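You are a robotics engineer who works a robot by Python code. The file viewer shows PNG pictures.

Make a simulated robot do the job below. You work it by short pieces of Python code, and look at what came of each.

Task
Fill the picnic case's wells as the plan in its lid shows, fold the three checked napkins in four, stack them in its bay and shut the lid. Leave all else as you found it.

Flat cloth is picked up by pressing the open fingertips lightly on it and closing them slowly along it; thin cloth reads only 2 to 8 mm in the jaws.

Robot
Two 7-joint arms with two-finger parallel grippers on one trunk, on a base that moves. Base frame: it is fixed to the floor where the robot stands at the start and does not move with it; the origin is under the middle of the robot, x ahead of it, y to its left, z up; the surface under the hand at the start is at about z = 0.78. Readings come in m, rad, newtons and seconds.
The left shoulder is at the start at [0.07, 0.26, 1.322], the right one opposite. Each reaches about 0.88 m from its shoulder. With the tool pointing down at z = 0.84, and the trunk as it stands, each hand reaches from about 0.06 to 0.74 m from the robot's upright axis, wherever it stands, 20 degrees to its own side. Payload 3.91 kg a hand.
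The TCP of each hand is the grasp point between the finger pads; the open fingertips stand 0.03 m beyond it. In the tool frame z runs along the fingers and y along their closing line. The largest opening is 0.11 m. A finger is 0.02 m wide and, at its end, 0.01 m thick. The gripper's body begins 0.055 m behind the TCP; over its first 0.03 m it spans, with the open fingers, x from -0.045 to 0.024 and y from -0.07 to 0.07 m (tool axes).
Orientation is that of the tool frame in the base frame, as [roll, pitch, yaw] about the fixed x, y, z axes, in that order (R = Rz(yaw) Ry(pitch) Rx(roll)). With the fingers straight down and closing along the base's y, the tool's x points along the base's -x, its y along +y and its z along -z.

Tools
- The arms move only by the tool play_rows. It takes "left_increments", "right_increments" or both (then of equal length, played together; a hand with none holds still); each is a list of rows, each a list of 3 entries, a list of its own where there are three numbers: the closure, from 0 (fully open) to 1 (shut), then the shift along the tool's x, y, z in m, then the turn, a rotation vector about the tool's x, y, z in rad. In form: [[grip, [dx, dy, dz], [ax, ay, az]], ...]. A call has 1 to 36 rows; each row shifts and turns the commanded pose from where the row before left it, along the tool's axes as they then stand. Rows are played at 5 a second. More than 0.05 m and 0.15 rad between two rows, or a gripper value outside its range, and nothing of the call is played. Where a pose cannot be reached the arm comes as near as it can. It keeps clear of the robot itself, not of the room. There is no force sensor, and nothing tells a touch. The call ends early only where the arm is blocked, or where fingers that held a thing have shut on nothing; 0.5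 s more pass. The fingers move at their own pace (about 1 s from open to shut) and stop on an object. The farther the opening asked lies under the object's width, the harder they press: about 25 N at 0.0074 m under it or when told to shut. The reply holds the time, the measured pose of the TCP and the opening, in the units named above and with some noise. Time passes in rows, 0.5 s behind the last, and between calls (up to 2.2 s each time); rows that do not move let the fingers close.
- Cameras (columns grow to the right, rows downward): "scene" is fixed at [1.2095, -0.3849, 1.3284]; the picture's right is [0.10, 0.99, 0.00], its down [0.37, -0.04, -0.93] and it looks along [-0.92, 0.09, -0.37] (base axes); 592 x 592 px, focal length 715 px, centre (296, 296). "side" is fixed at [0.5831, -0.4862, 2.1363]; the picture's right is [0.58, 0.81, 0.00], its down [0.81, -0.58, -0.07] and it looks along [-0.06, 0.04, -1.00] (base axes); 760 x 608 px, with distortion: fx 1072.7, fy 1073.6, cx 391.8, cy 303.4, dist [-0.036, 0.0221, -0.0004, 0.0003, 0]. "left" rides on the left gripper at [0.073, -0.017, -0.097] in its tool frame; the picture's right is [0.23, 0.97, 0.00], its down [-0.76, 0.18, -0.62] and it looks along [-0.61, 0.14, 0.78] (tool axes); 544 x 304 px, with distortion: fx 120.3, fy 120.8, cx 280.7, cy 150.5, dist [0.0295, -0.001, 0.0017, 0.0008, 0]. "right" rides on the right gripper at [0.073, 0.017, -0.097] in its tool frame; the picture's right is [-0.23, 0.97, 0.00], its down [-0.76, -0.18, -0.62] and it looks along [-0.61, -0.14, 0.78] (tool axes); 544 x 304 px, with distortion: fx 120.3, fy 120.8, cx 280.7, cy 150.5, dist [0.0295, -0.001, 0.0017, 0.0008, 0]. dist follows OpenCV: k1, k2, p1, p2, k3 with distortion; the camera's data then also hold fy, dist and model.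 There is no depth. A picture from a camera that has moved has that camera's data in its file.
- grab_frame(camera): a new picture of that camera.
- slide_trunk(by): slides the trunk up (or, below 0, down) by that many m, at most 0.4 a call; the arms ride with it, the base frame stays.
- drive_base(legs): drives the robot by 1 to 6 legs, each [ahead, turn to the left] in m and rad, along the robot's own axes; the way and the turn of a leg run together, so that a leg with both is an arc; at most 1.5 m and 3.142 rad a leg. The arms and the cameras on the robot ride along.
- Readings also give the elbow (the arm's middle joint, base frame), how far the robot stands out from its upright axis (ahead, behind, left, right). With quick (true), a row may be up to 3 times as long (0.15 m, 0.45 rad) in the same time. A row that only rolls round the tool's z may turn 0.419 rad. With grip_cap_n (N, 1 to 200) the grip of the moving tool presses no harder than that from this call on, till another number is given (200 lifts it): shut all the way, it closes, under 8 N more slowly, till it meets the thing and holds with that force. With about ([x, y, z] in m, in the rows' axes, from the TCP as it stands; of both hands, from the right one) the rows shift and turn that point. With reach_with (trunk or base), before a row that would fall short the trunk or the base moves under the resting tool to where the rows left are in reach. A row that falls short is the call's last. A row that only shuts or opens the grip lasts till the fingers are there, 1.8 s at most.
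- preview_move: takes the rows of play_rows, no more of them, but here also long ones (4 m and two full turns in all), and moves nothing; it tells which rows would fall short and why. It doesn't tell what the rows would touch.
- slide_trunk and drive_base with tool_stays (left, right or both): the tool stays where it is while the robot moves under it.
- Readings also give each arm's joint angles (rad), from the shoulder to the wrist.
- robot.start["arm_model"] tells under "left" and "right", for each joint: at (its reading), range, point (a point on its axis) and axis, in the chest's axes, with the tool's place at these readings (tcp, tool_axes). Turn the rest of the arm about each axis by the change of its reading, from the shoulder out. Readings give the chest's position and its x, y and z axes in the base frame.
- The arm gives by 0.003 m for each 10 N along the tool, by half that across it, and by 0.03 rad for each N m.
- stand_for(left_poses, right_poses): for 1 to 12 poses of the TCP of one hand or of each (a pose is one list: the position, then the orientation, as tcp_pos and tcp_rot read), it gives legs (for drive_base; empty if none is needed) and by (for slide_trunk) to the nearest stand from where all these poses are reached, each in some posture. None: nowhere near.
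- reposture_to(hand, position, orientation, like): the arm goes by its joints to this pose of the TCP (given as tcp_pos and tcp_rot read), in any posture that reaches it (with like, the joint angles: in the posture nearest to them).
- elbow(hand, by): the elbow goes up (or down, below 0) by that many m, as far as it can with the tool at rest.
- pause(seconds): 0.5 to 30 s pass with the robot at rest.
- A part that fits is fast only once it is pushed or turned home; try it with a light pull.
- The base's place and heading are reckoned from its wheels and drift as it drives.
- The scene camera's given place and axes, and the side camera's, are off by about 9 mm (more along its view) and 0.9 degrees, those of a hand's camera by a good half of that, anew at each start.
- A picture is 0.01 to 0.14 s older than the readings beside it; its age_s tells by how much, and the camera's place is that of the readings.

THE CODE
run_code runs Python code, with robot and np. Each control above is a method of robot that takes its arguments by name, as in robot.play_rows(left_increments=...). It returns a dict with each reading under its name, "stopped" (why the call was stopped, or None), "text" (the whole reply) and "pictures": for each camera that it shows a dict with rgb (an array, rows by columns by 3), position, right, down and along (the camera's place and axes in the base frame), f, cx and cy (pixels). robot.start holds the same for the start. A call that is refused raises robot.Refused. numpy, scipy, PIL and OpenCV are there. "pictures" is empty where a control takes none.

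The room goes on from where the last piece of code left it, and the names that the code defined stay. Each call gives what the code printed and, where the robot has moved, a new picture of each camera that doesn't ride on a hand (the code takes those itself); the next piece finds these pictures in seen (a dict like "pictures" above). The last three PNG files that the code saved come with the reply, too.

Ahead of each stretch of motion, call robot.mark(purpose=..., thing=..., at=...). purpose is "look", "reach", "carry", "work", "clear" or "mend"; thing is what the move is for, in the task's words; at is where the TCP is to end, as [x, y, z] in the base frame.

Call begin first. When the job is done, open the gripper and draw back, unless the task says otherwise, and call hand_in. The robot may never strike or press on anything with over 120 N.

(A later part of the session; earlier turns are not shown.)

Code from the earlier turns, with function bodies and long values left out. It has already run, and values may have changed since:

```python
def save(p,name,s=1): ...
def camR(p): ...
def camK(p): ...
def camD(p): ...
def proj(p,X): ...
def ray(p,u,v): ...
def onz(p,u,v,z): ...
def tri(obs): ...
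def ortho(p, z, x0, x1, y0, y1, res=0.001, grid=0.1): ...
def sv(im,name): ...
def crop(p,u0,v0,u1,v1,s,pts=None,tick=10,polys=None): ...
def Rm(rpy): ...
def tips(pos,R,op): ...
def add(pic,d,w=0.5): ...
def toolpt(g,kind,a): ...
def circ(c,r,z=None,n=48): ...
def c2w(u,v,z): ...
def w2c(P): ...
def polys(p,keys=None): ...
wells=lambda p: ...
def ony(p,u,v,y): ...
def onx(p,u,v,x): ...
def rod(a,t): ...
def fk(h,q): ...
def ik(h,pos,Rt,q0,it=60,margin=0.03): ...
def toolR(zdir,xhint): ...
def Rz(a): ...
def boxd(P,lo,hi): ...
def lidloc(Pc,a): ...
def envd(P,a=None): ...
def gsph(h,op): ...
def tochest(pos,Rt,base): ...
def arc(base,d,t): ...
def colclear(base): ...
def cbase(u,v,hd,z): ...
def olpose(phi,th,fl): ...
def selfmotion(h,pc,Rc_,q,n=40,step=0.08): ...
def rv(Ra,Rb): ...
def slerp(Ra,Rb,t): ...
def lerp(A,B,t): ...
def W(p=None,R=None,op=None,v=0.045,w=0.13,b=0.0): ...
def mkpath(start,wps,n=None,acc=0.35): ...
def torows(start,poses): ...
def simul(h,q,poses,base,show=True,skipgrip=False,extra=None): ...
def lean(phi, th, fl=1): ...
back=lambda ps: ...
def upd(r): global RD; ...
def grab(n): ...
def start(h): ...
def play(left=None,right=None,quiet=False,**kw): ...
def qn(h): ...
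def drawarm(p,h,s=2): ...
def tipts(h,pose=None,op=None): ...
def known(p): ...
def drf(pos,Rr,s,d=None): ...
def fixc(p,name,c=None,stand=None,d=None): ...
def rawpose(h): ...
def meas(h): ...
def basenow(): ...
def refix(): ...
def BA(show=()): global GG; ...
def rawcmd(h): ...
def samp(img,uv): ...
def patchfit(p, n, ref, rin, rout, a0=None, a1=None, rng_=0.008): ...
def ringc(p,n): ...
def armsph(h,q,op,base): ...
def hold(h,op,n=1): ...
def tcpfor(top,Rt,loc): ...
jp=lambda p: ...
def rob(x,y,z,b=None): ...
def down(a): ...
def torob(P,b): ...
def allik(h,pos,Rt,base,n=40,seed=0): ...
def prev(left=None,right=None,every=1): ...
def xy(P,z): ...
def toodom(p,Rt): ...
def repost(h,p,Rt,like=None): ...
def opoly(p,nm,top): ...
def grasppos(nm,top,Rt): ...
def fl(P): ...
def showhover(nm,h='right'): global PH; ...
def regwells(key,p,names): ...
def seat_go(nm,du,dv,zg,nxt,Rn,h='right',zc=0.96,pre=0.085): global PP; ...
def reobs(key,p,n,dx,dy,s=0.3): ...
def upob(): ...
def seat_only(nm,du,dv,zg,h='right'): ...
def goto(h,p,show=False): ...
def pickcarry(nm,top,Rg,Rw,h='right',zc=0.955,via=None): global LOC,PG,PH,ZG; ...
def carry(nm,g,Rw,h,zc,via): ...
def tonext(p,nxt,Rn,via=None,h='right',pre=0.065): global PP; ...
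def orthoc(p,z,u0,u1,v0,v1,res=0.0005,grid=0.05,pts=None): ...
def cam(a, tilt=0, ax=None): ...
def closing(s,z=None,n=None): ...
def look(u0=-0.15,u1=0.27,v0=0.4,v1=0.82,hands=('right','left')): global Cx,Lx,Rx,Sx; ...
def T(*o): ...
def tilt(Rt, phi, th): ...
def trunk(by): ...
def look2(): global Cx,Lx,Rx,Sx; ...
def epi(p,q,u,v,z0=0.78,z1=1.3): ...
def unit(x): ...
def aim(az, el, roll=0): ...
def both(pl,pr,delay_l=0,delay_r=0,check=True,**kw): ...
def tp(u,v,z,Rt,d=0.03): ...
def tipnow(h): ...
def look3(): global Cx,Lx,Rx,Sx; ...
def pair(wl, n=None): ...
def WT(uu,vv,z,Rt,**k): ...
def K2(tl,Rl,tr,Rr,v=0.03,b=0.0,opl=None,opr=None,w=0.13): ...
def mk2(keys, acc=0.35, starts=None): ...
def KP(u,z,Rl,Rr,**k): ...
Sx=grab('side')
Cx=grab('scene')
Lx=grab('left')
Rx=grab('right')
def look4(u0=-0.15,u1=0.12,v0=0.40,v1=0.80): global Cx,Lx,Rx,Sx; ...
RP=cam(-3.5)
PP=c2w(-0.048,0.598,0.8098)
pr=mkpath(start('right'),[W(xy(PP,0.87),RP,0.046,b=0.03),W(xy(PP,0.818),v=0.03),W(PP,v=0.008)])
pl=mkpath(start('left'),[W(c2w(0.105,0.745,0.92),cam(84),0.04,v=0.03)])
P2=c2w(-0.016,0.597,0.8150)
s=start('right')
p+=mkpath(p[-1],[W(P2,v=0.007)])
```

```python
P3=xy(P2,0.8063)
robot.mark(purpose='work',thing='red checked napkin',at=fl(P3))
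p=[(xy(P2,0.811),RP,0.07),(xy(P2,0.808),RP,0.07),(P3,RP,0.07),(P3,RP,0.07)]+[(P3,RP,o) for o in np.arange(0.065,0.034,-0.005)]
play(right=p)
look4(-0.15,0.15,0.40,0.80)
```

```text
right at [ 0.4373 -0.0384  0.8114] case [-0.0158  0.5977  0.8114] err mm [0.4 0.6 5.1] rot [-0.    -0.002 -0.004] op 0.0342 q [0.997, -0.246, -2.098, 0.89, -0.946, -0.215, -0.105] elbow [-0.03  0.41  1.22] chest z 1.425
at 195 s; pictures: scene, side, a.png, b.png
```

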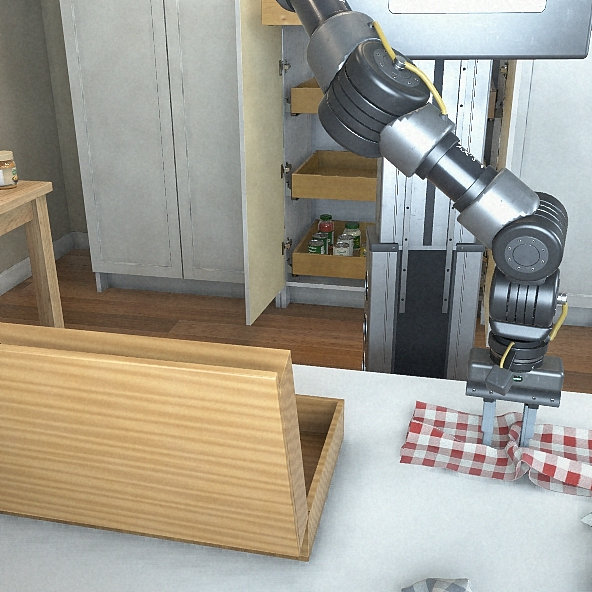

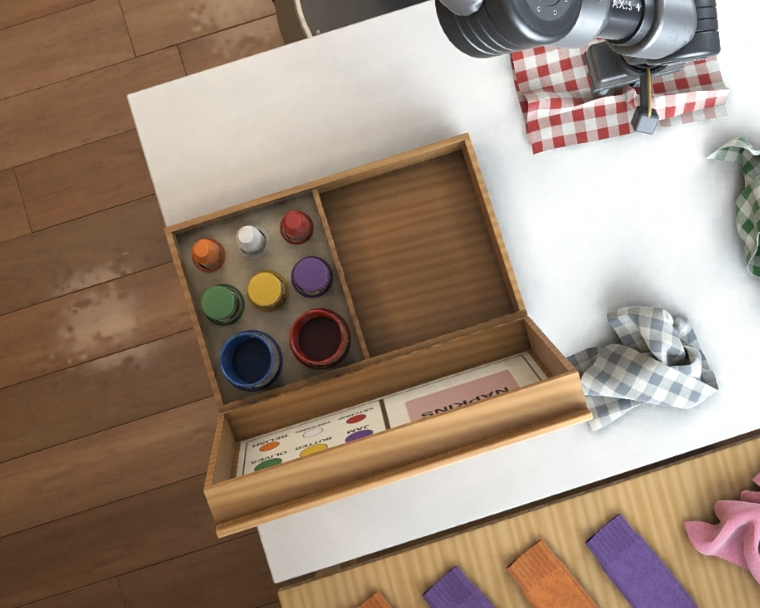

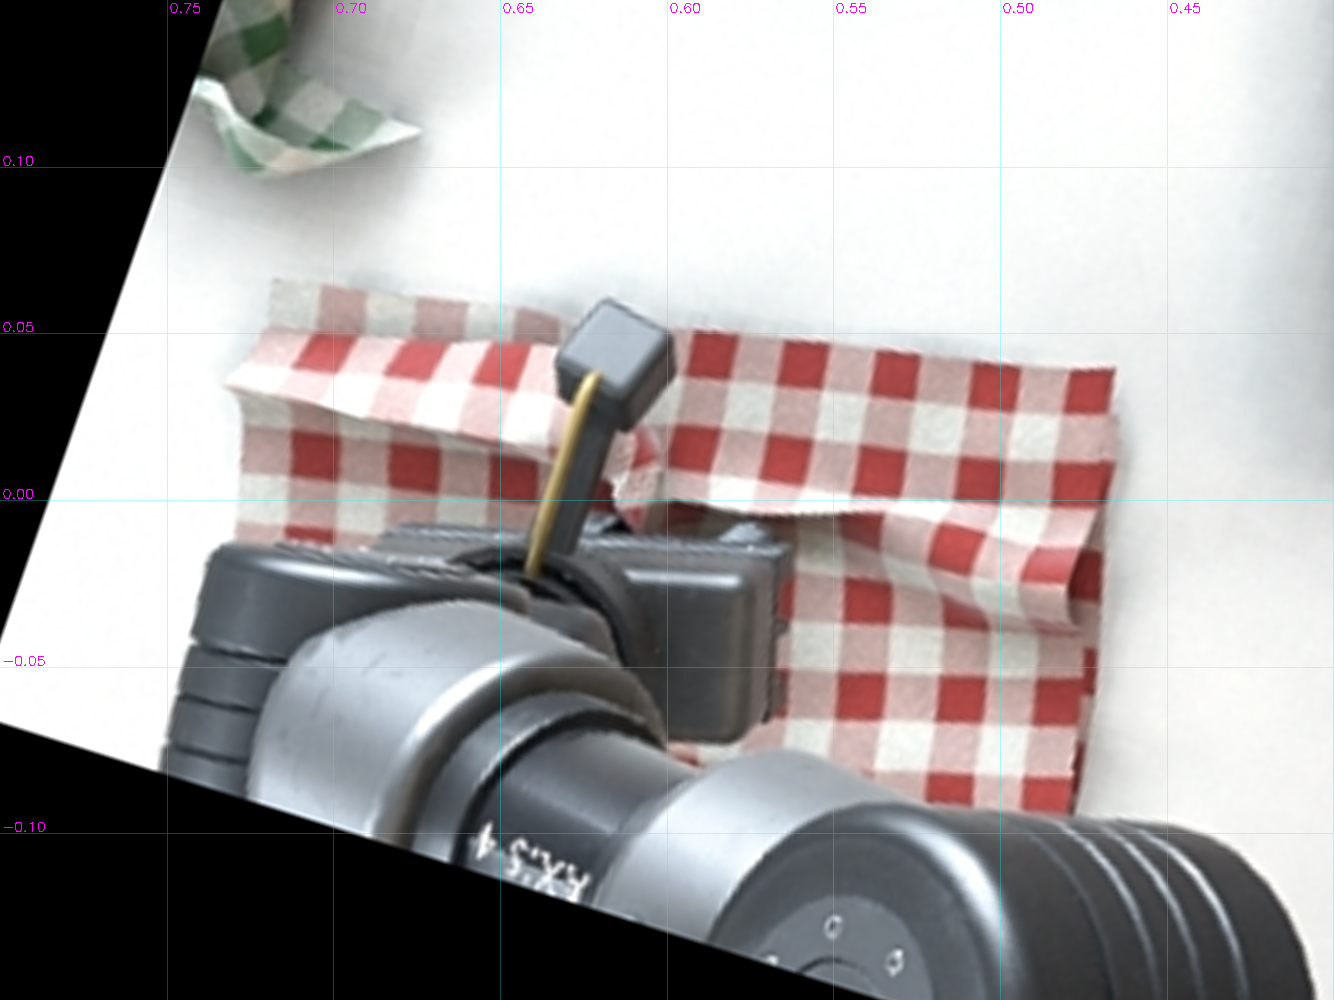

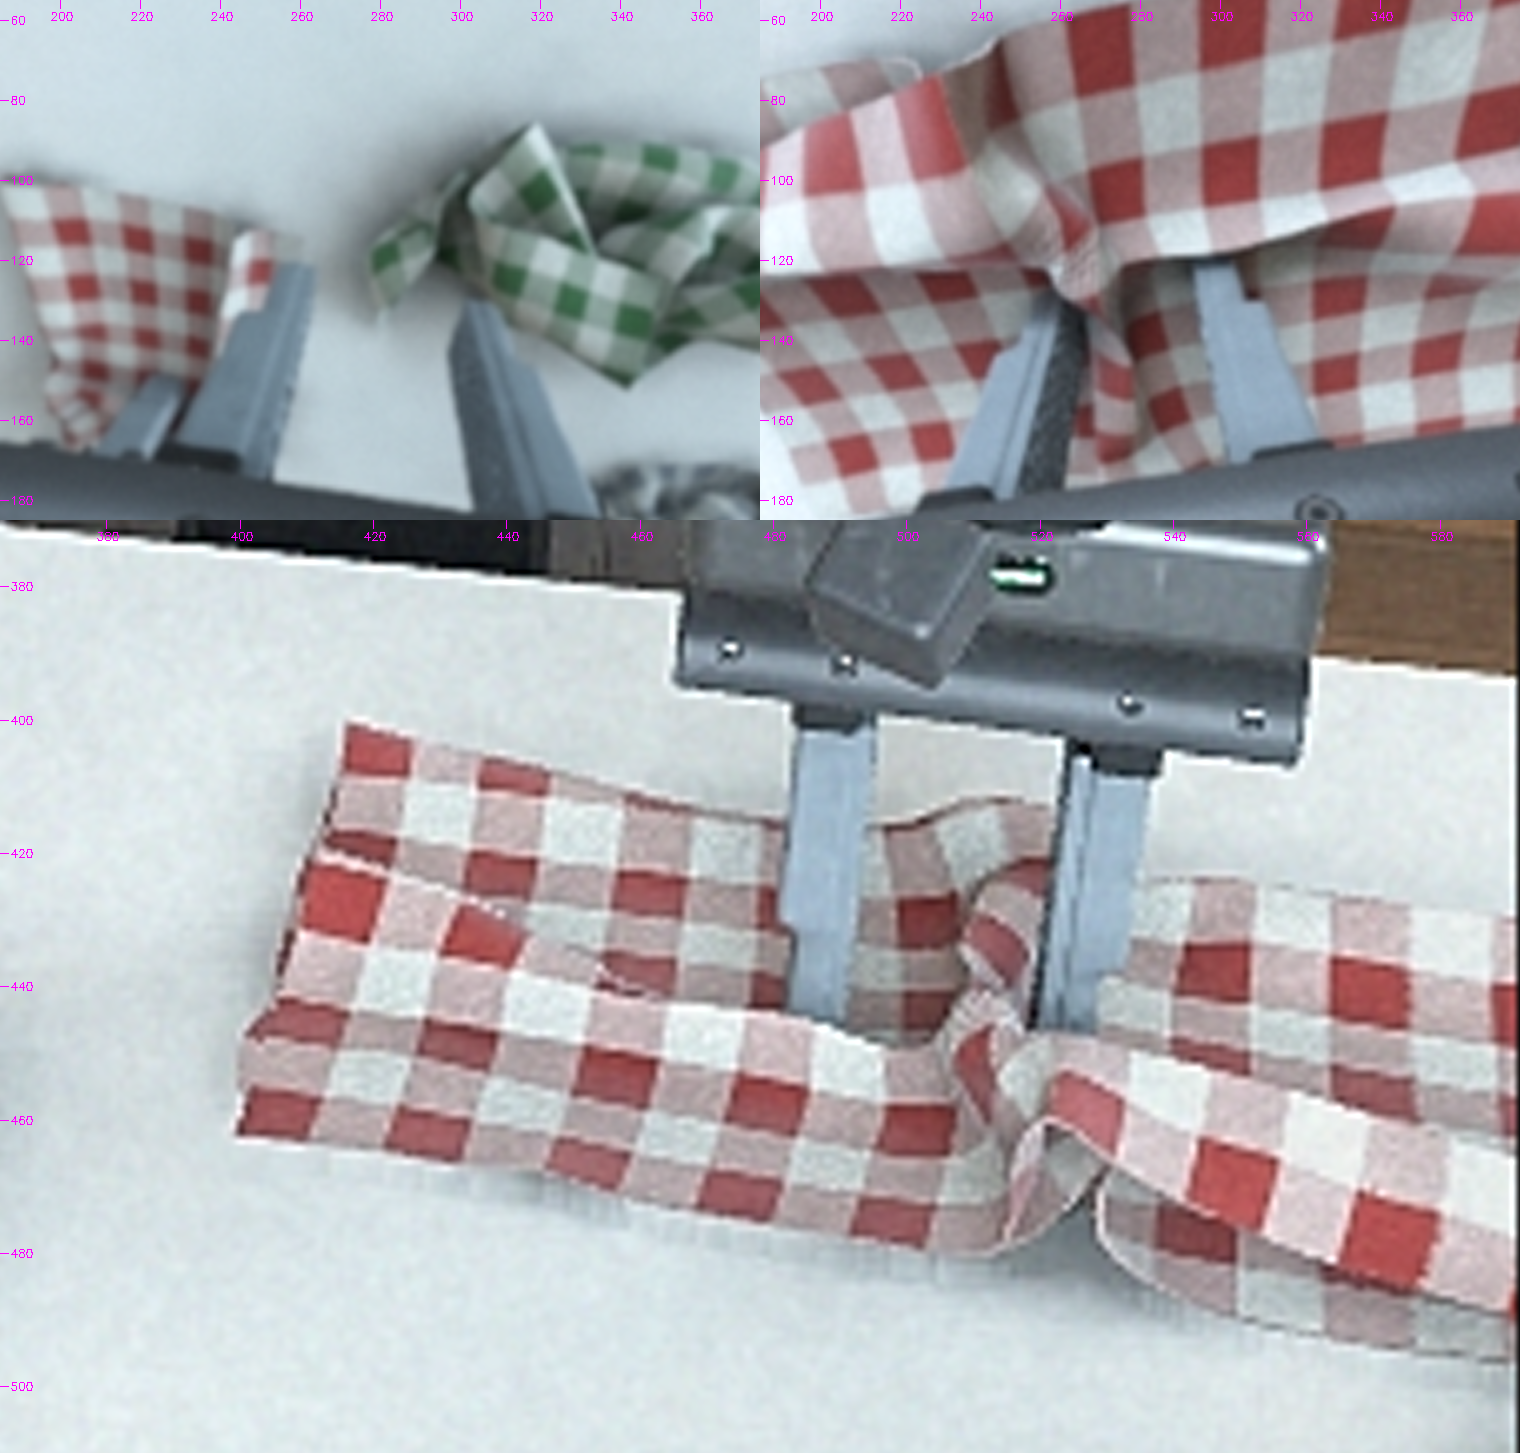

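```python
p=[(P3,RP,o) for o in np.arange(0.030,0.011,-0.005)]+[(P3,RP,0.0),(P3,RP,0.0)]
play(right=p)
print(meas('right')[2])
if meas('right')[2]>0.001:
    P4=c2w(0.0,0.585,0.90)
    robot.mark(purpose='work',thing='red checked napkin',at=fl(P4))
    play(right=mkpath(start('right'),[W(xy(P3,0.84),v=0.012,b=0.01),W(P4,v=0.02)]))
look4(-0.15,0.15,0.40,0.80)
```

```text
right at [ 0.4372 -0.0376  0.8115] case [-0.0161  0.5984  0.8115] err mm [0.3 1.4 5.2] rot [0.    0.002 0.   ] op 0.0067 q [0.997, -0.246, -2.096, 0.892, -0.946, -0.22, -0.099] elbow [-0.03  0.41  1.22] chest z 1.425
0.0067
right at [ 0.4482 -0.0557  0.9023] case [-0.      0.5847  0.9023] err mm [-0.1 -0.3  2.3] rot [0. 0. 0.] op 0.0026 q [1.175, -0.12, -1.96, 1.262, -1.133, -0.276, 0.082] elbow [0.02 0.37 1.27] chest z 1.4249
at 203 s; pictures: scene, side, a.png, b.png
```

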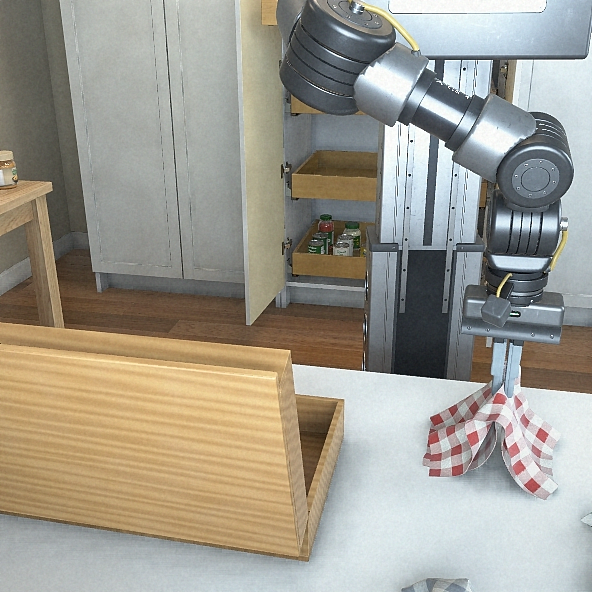

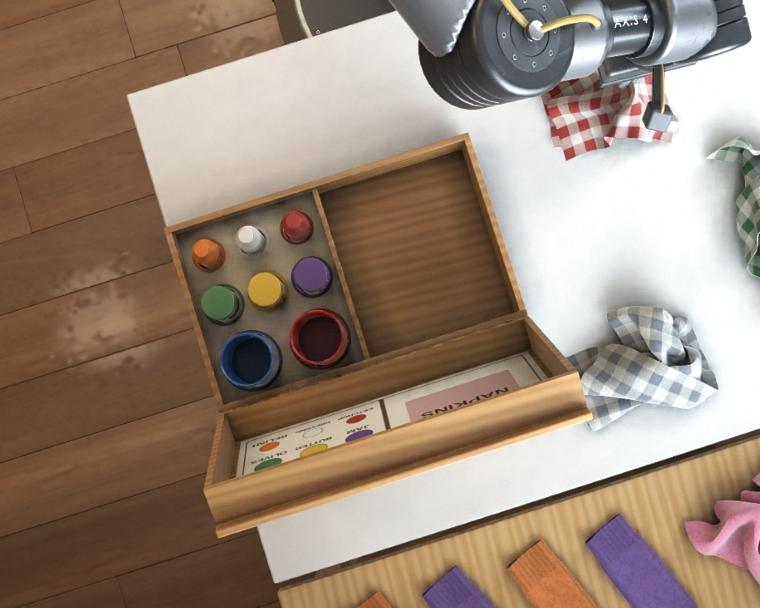

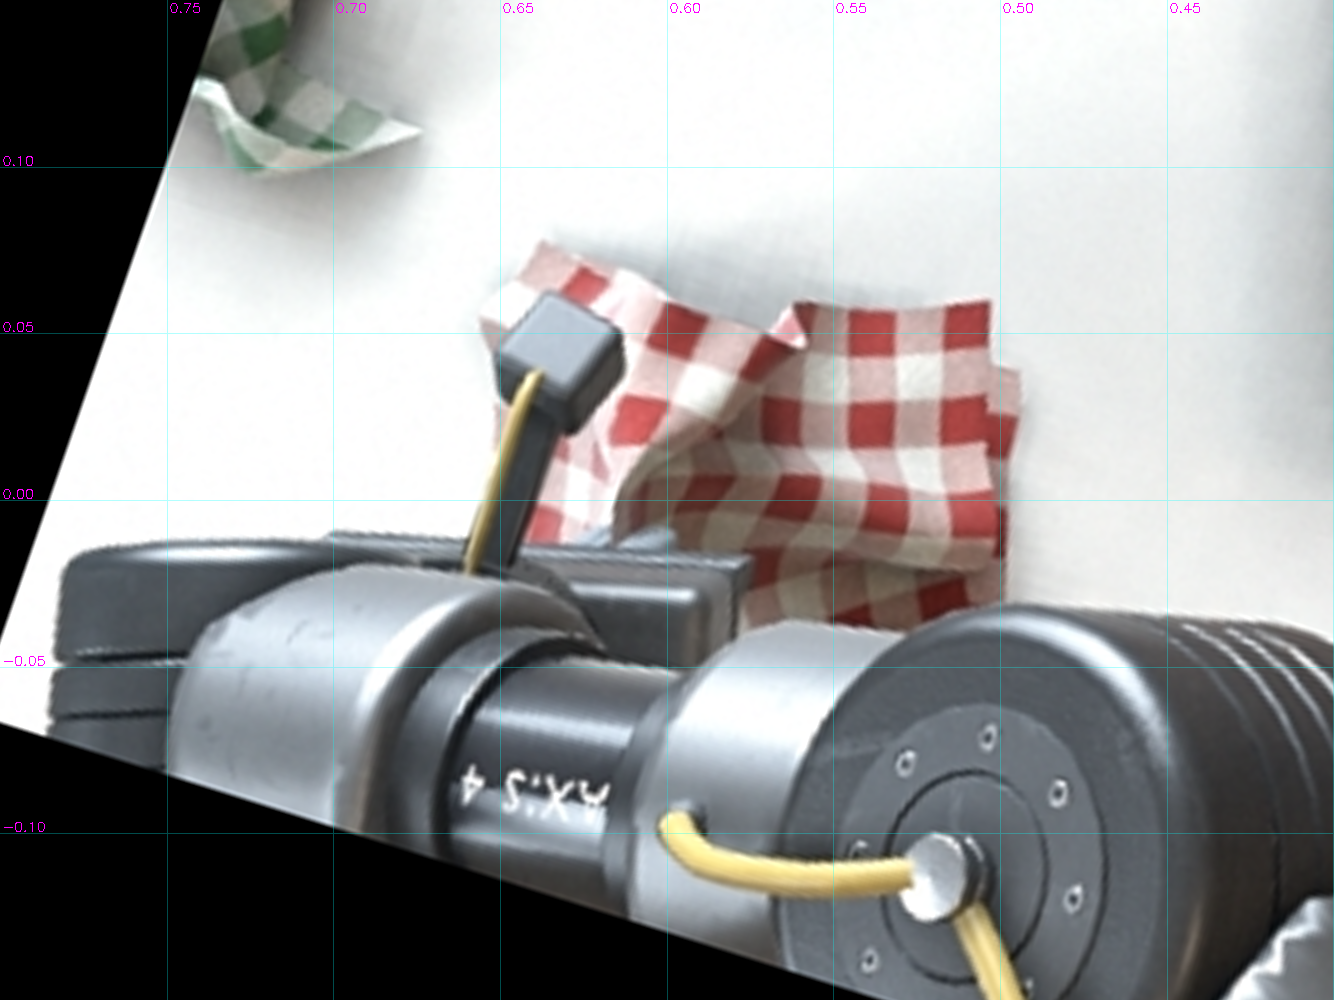

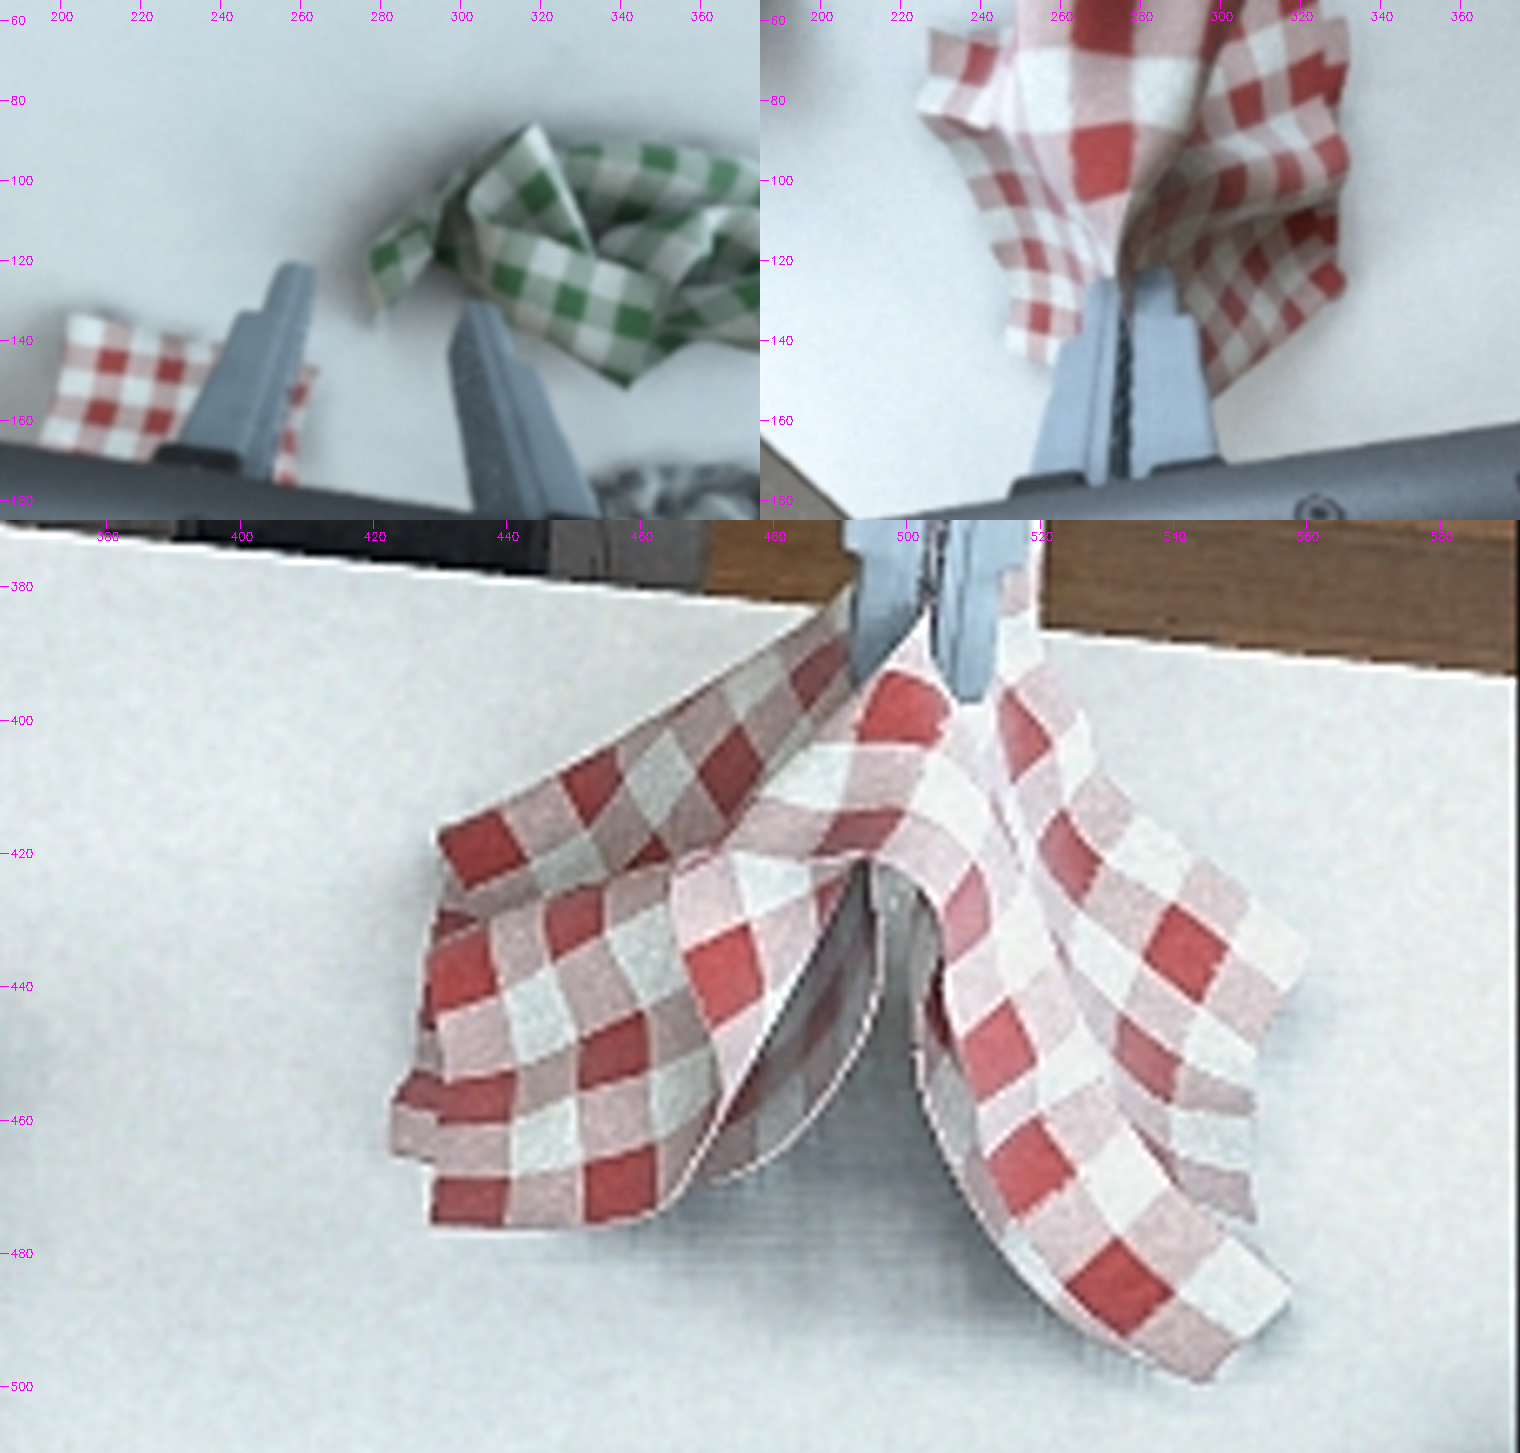

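```python
P5=c2w(0.085,0.50,0.985)
robot.mark(purpose='carry',thing='red checked napkin',at=fl(c2w(0.118,0.225,0.835)))
goto('right',mkpath(start('right'),[W(c2w(0.01,0.575,0.965),v=0.025,b=0.03),W(P5,cam(0),v=0.025)]))
look3()
```

```text
right n=8 maxerr 0.0002 dq 0.07 lid 0.151 case 0.155 table 0.102 arm 0.218 jm 0.23
right at [ 0.5022 -0.1634  0.9865] case [0.0848 0.4991 0.9865] err mm [-0.5 -0.8  1.5] rot [0.004 0.002 0.001] op 0.0026 q [1.375, 0.147, -1.899, 1.484, -1.194, -0.164, -0.04] elbow [0.07 0.28 1.34] chest z 1.4251
at 205 s; pictures: scene, side, a.png, b.png
```

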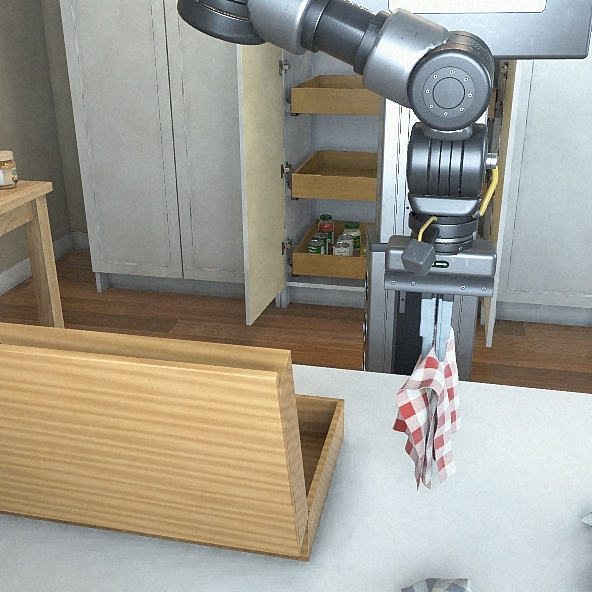

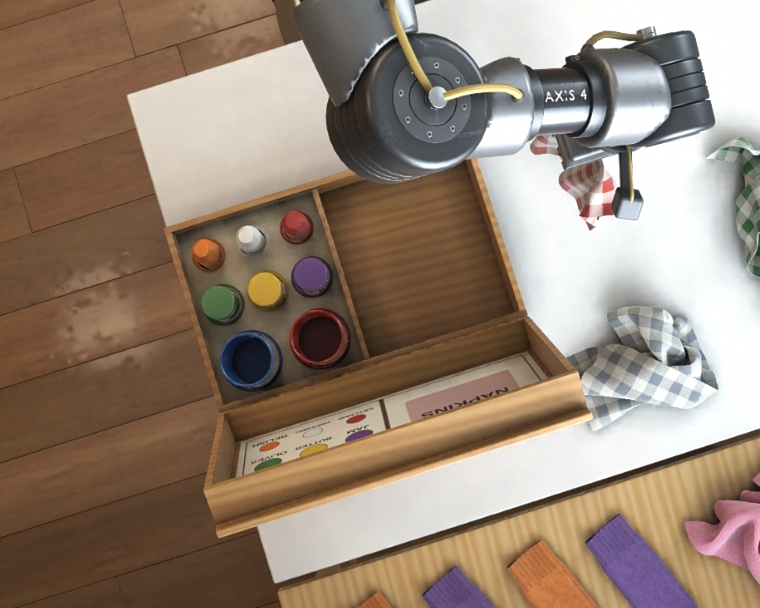

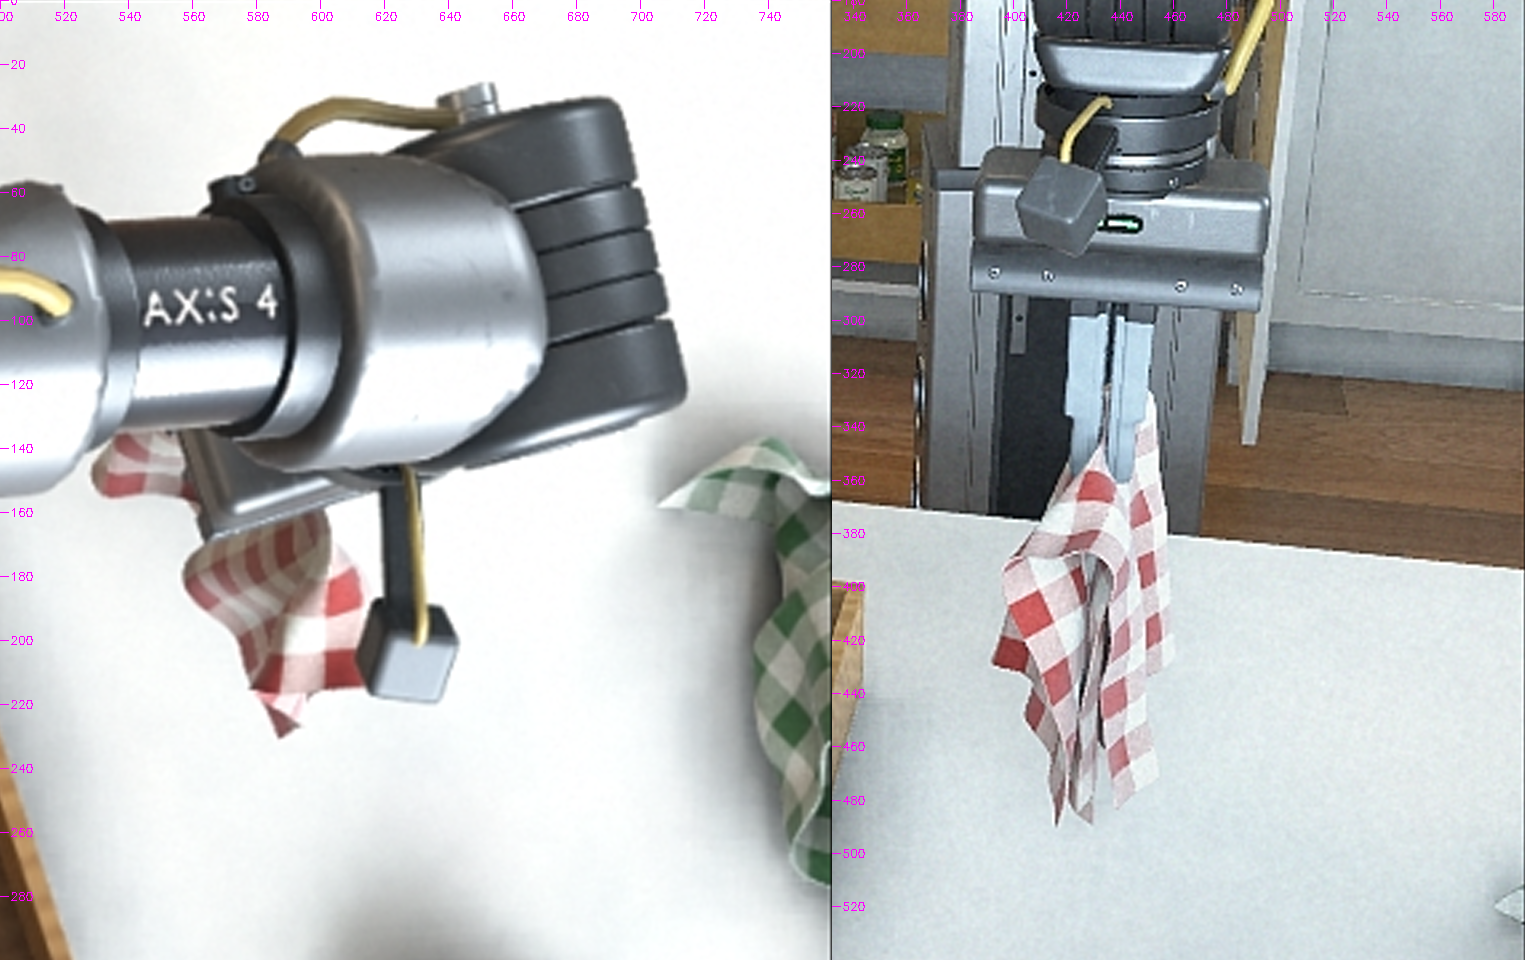

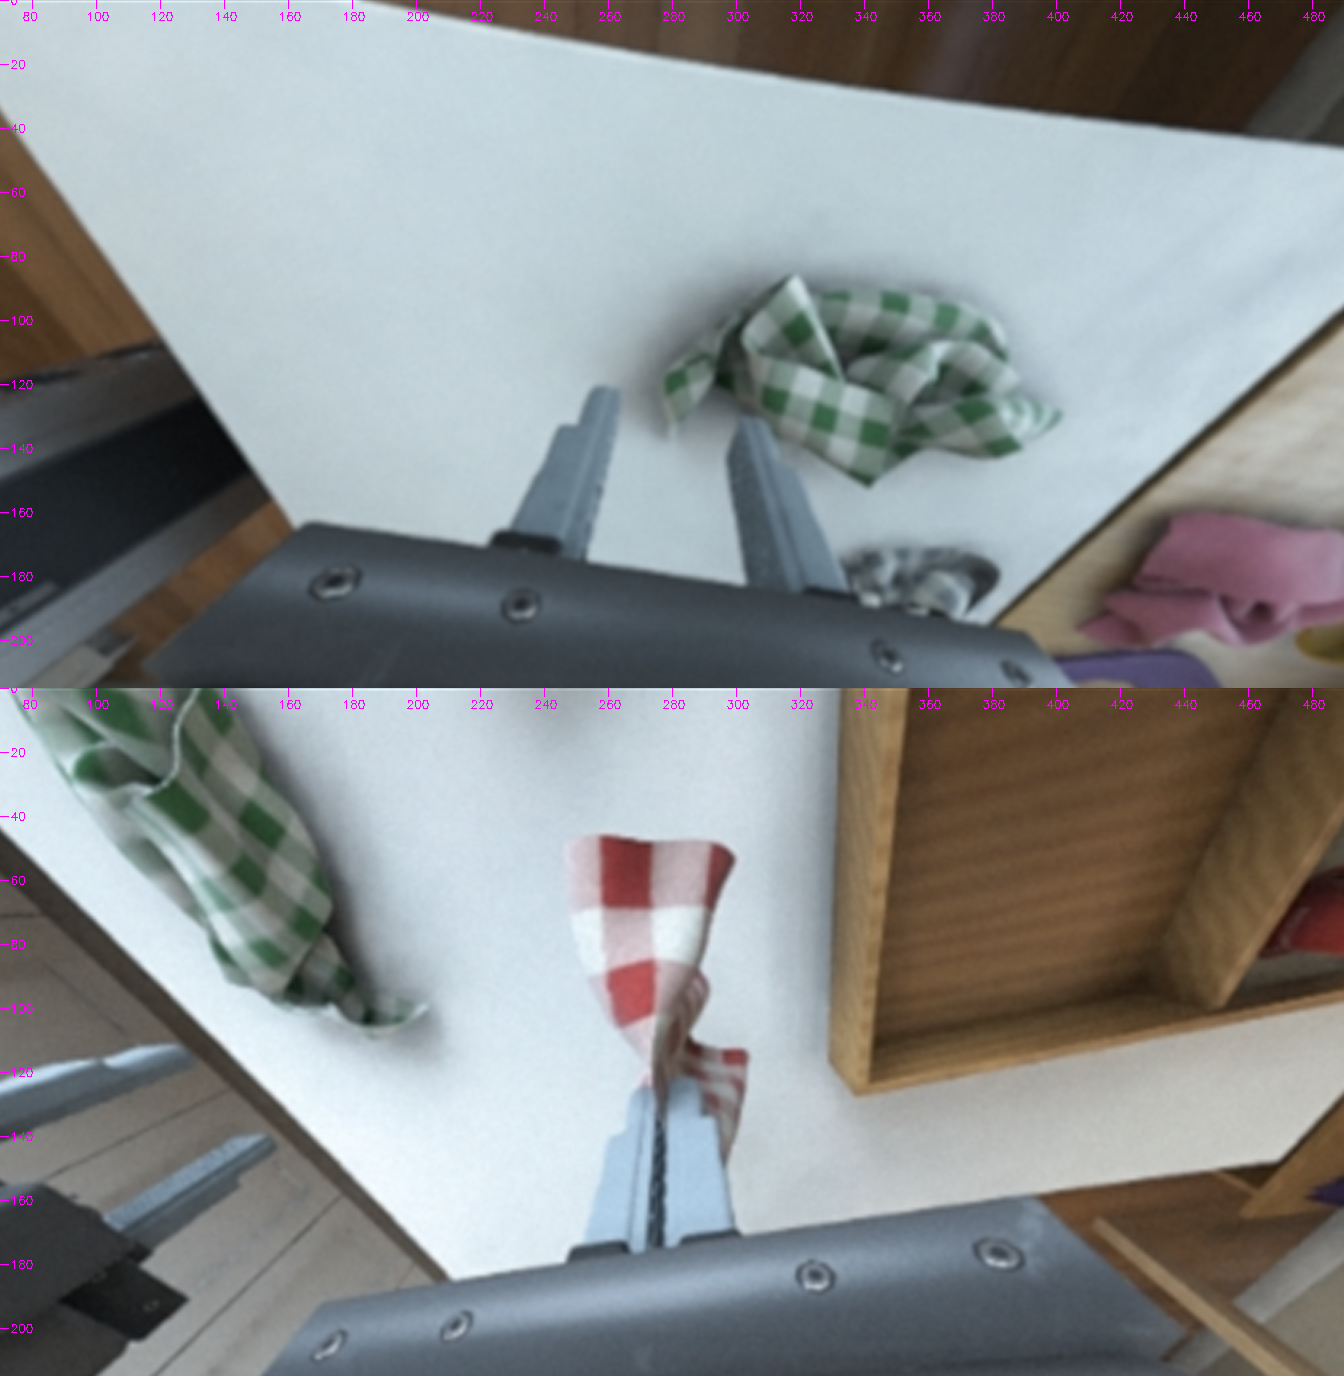

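```python
R0=cam(0)
p=mkpath(start('right'),[WT(0.108,0.425,0.922,R0,v=0.025,b=0.02),WT(0.113,0.375,0.882,R0,v=0.018,b=0.02),WT(0.113,0.30,0.838,R0,v=0.016,b=0.02),WT(0.113,0.262,0.812,R0,v=0.014,b=0.01),WT(0.113,0.238,0.803,R0,v=0.012)])
goto('right',p)
def lookbay():
    global Sx,Cx,Lx,Rx
    Sx=grab('side'); Cx=grab('scene'); Lx=grab('left'); Rx=grab('right')
    sv(orthoc(Sx,0.795,-0.02,0.26,0.14,0.44,res=0.0003),'a.png')
    sv(crop(Rx,100,0,440,215,4,tick=20),'b.png')
lookbay()
```

```text
right n=19 maxerr 0.0002 dq 0.05 lid 0.048 case -0.036 table 0.022 arm 0.110 jm 0.29
right at [ 0.4474 -0.4209  0.8335] case [0.1127 0.2373 0.8335] err mm [-0.5 -0.6  0.5] rot [0.006 0.002 0.001] op 0.0026 q [1.147, 0.597, -2.112, 1.309, -0.73, -0.155, -0.634] elbow [0.03 0.11 1.27] chest z 1.4249
at 211 s; pictures: scene, side, a.png, b.png
```

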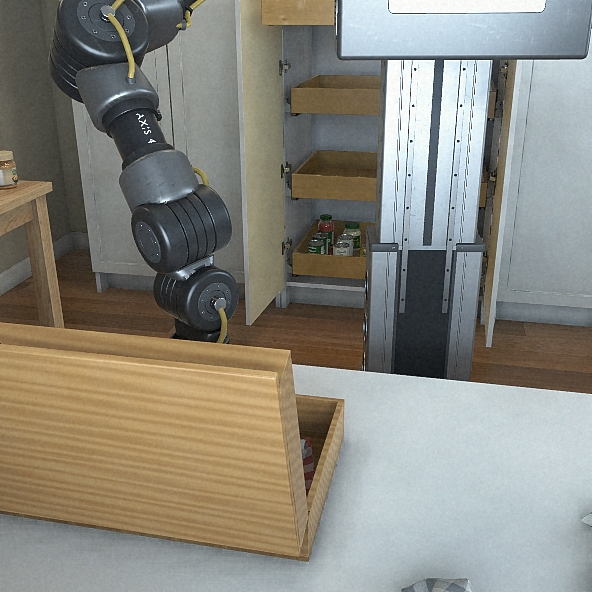

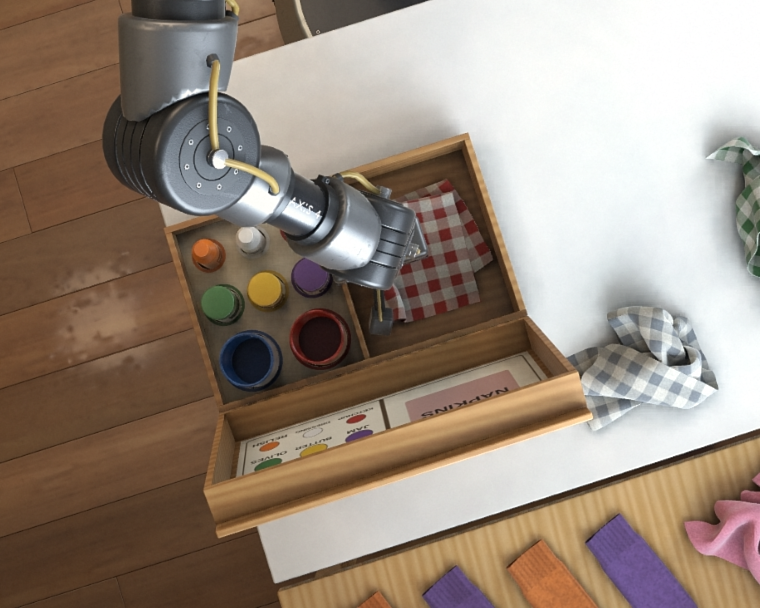

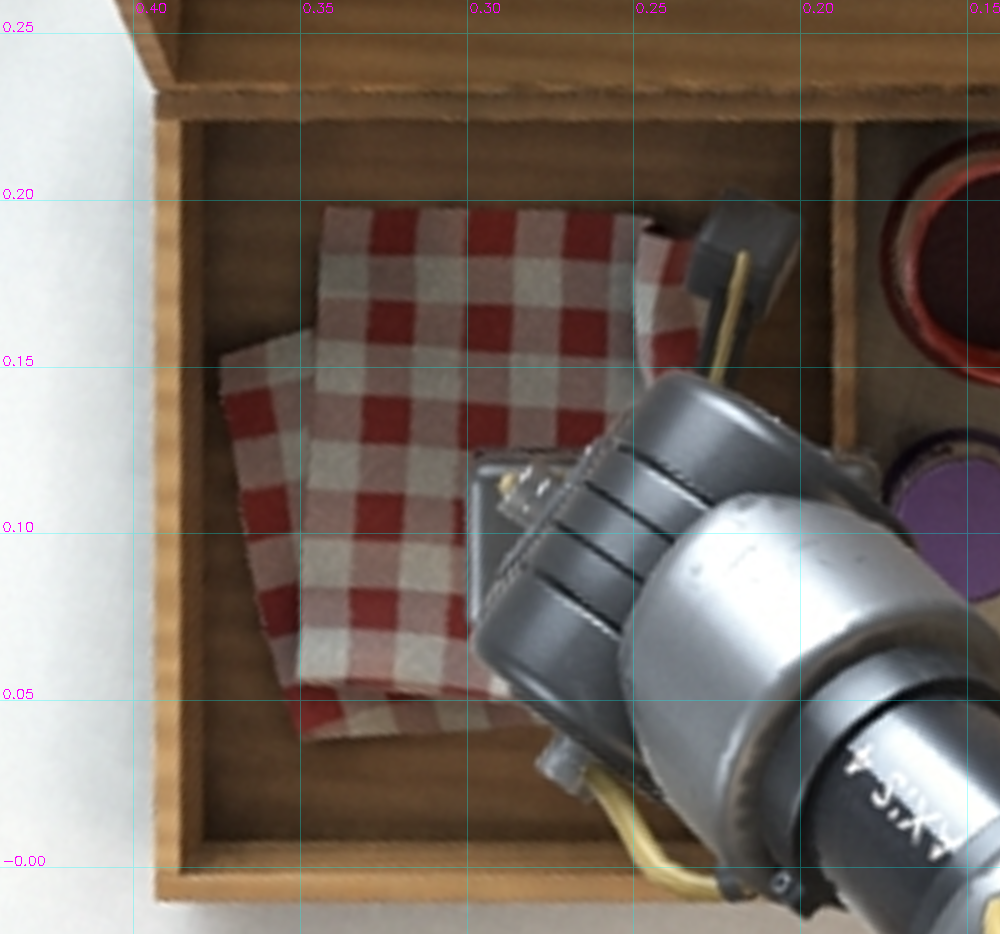

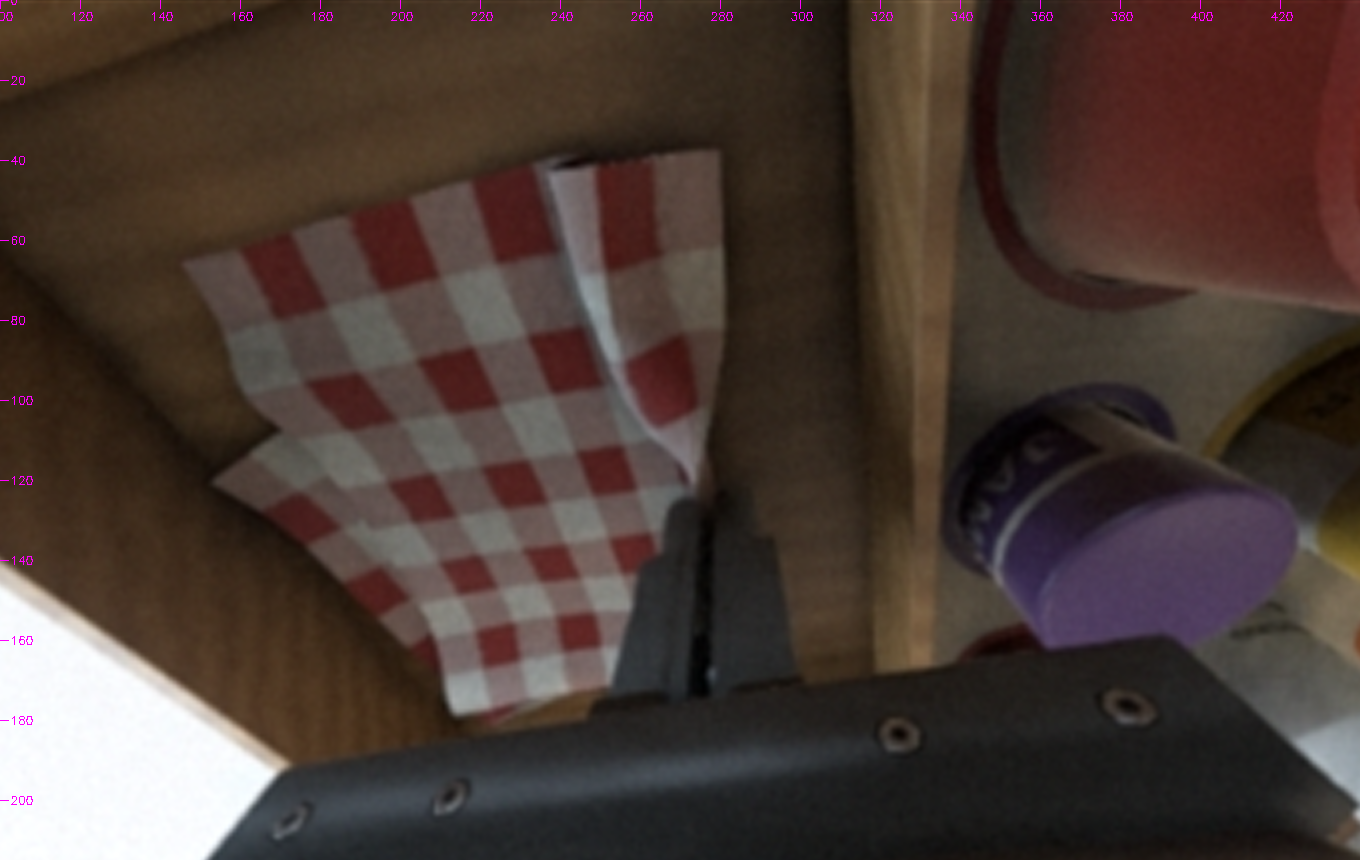

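```python
robot.mark(purpose='clear',thing='red checked napkin',at=fl(tp(0.11,0.25,0.90,R0)))
p=mkpath(start('right'),[WT(0.113,0.229,0.800,R0,v=0.008)])
p+=[(p[-1][0],R0,0.014),(p[-1][0],R0,0.024)]
p+=mkpath(p[-1],[WT(0.113,0.222,0.822,R0,v=0.012,b=0.008),WT(0.113,0.218,0.85,R0,v=0.02,b=0.01),WT(0.11,0.25,0.90,R0,v=0.03)])
goto('right',p)
lookbay()
```

```text
right n=10 maxerr 0.0002 dq 0.08 lid 0.047 case -0.034 table 0.019 arm 0.108 jm 0.45
right at [ 0.4488 -0.4083  0.9314] case [0.1102 0.2497 0.9314] err mm [ 0.1 -0.3  1.4] rot [0.004 0.002 0.001] op 0.0235 q [1.328, 0.698, -2.051, 1.618, -0.935, -0.213, -0.482] elbow [0.04 0.07 1.34] chest z 1.4249
at 213 s; pictures: scene, side, a.png, b.png
```

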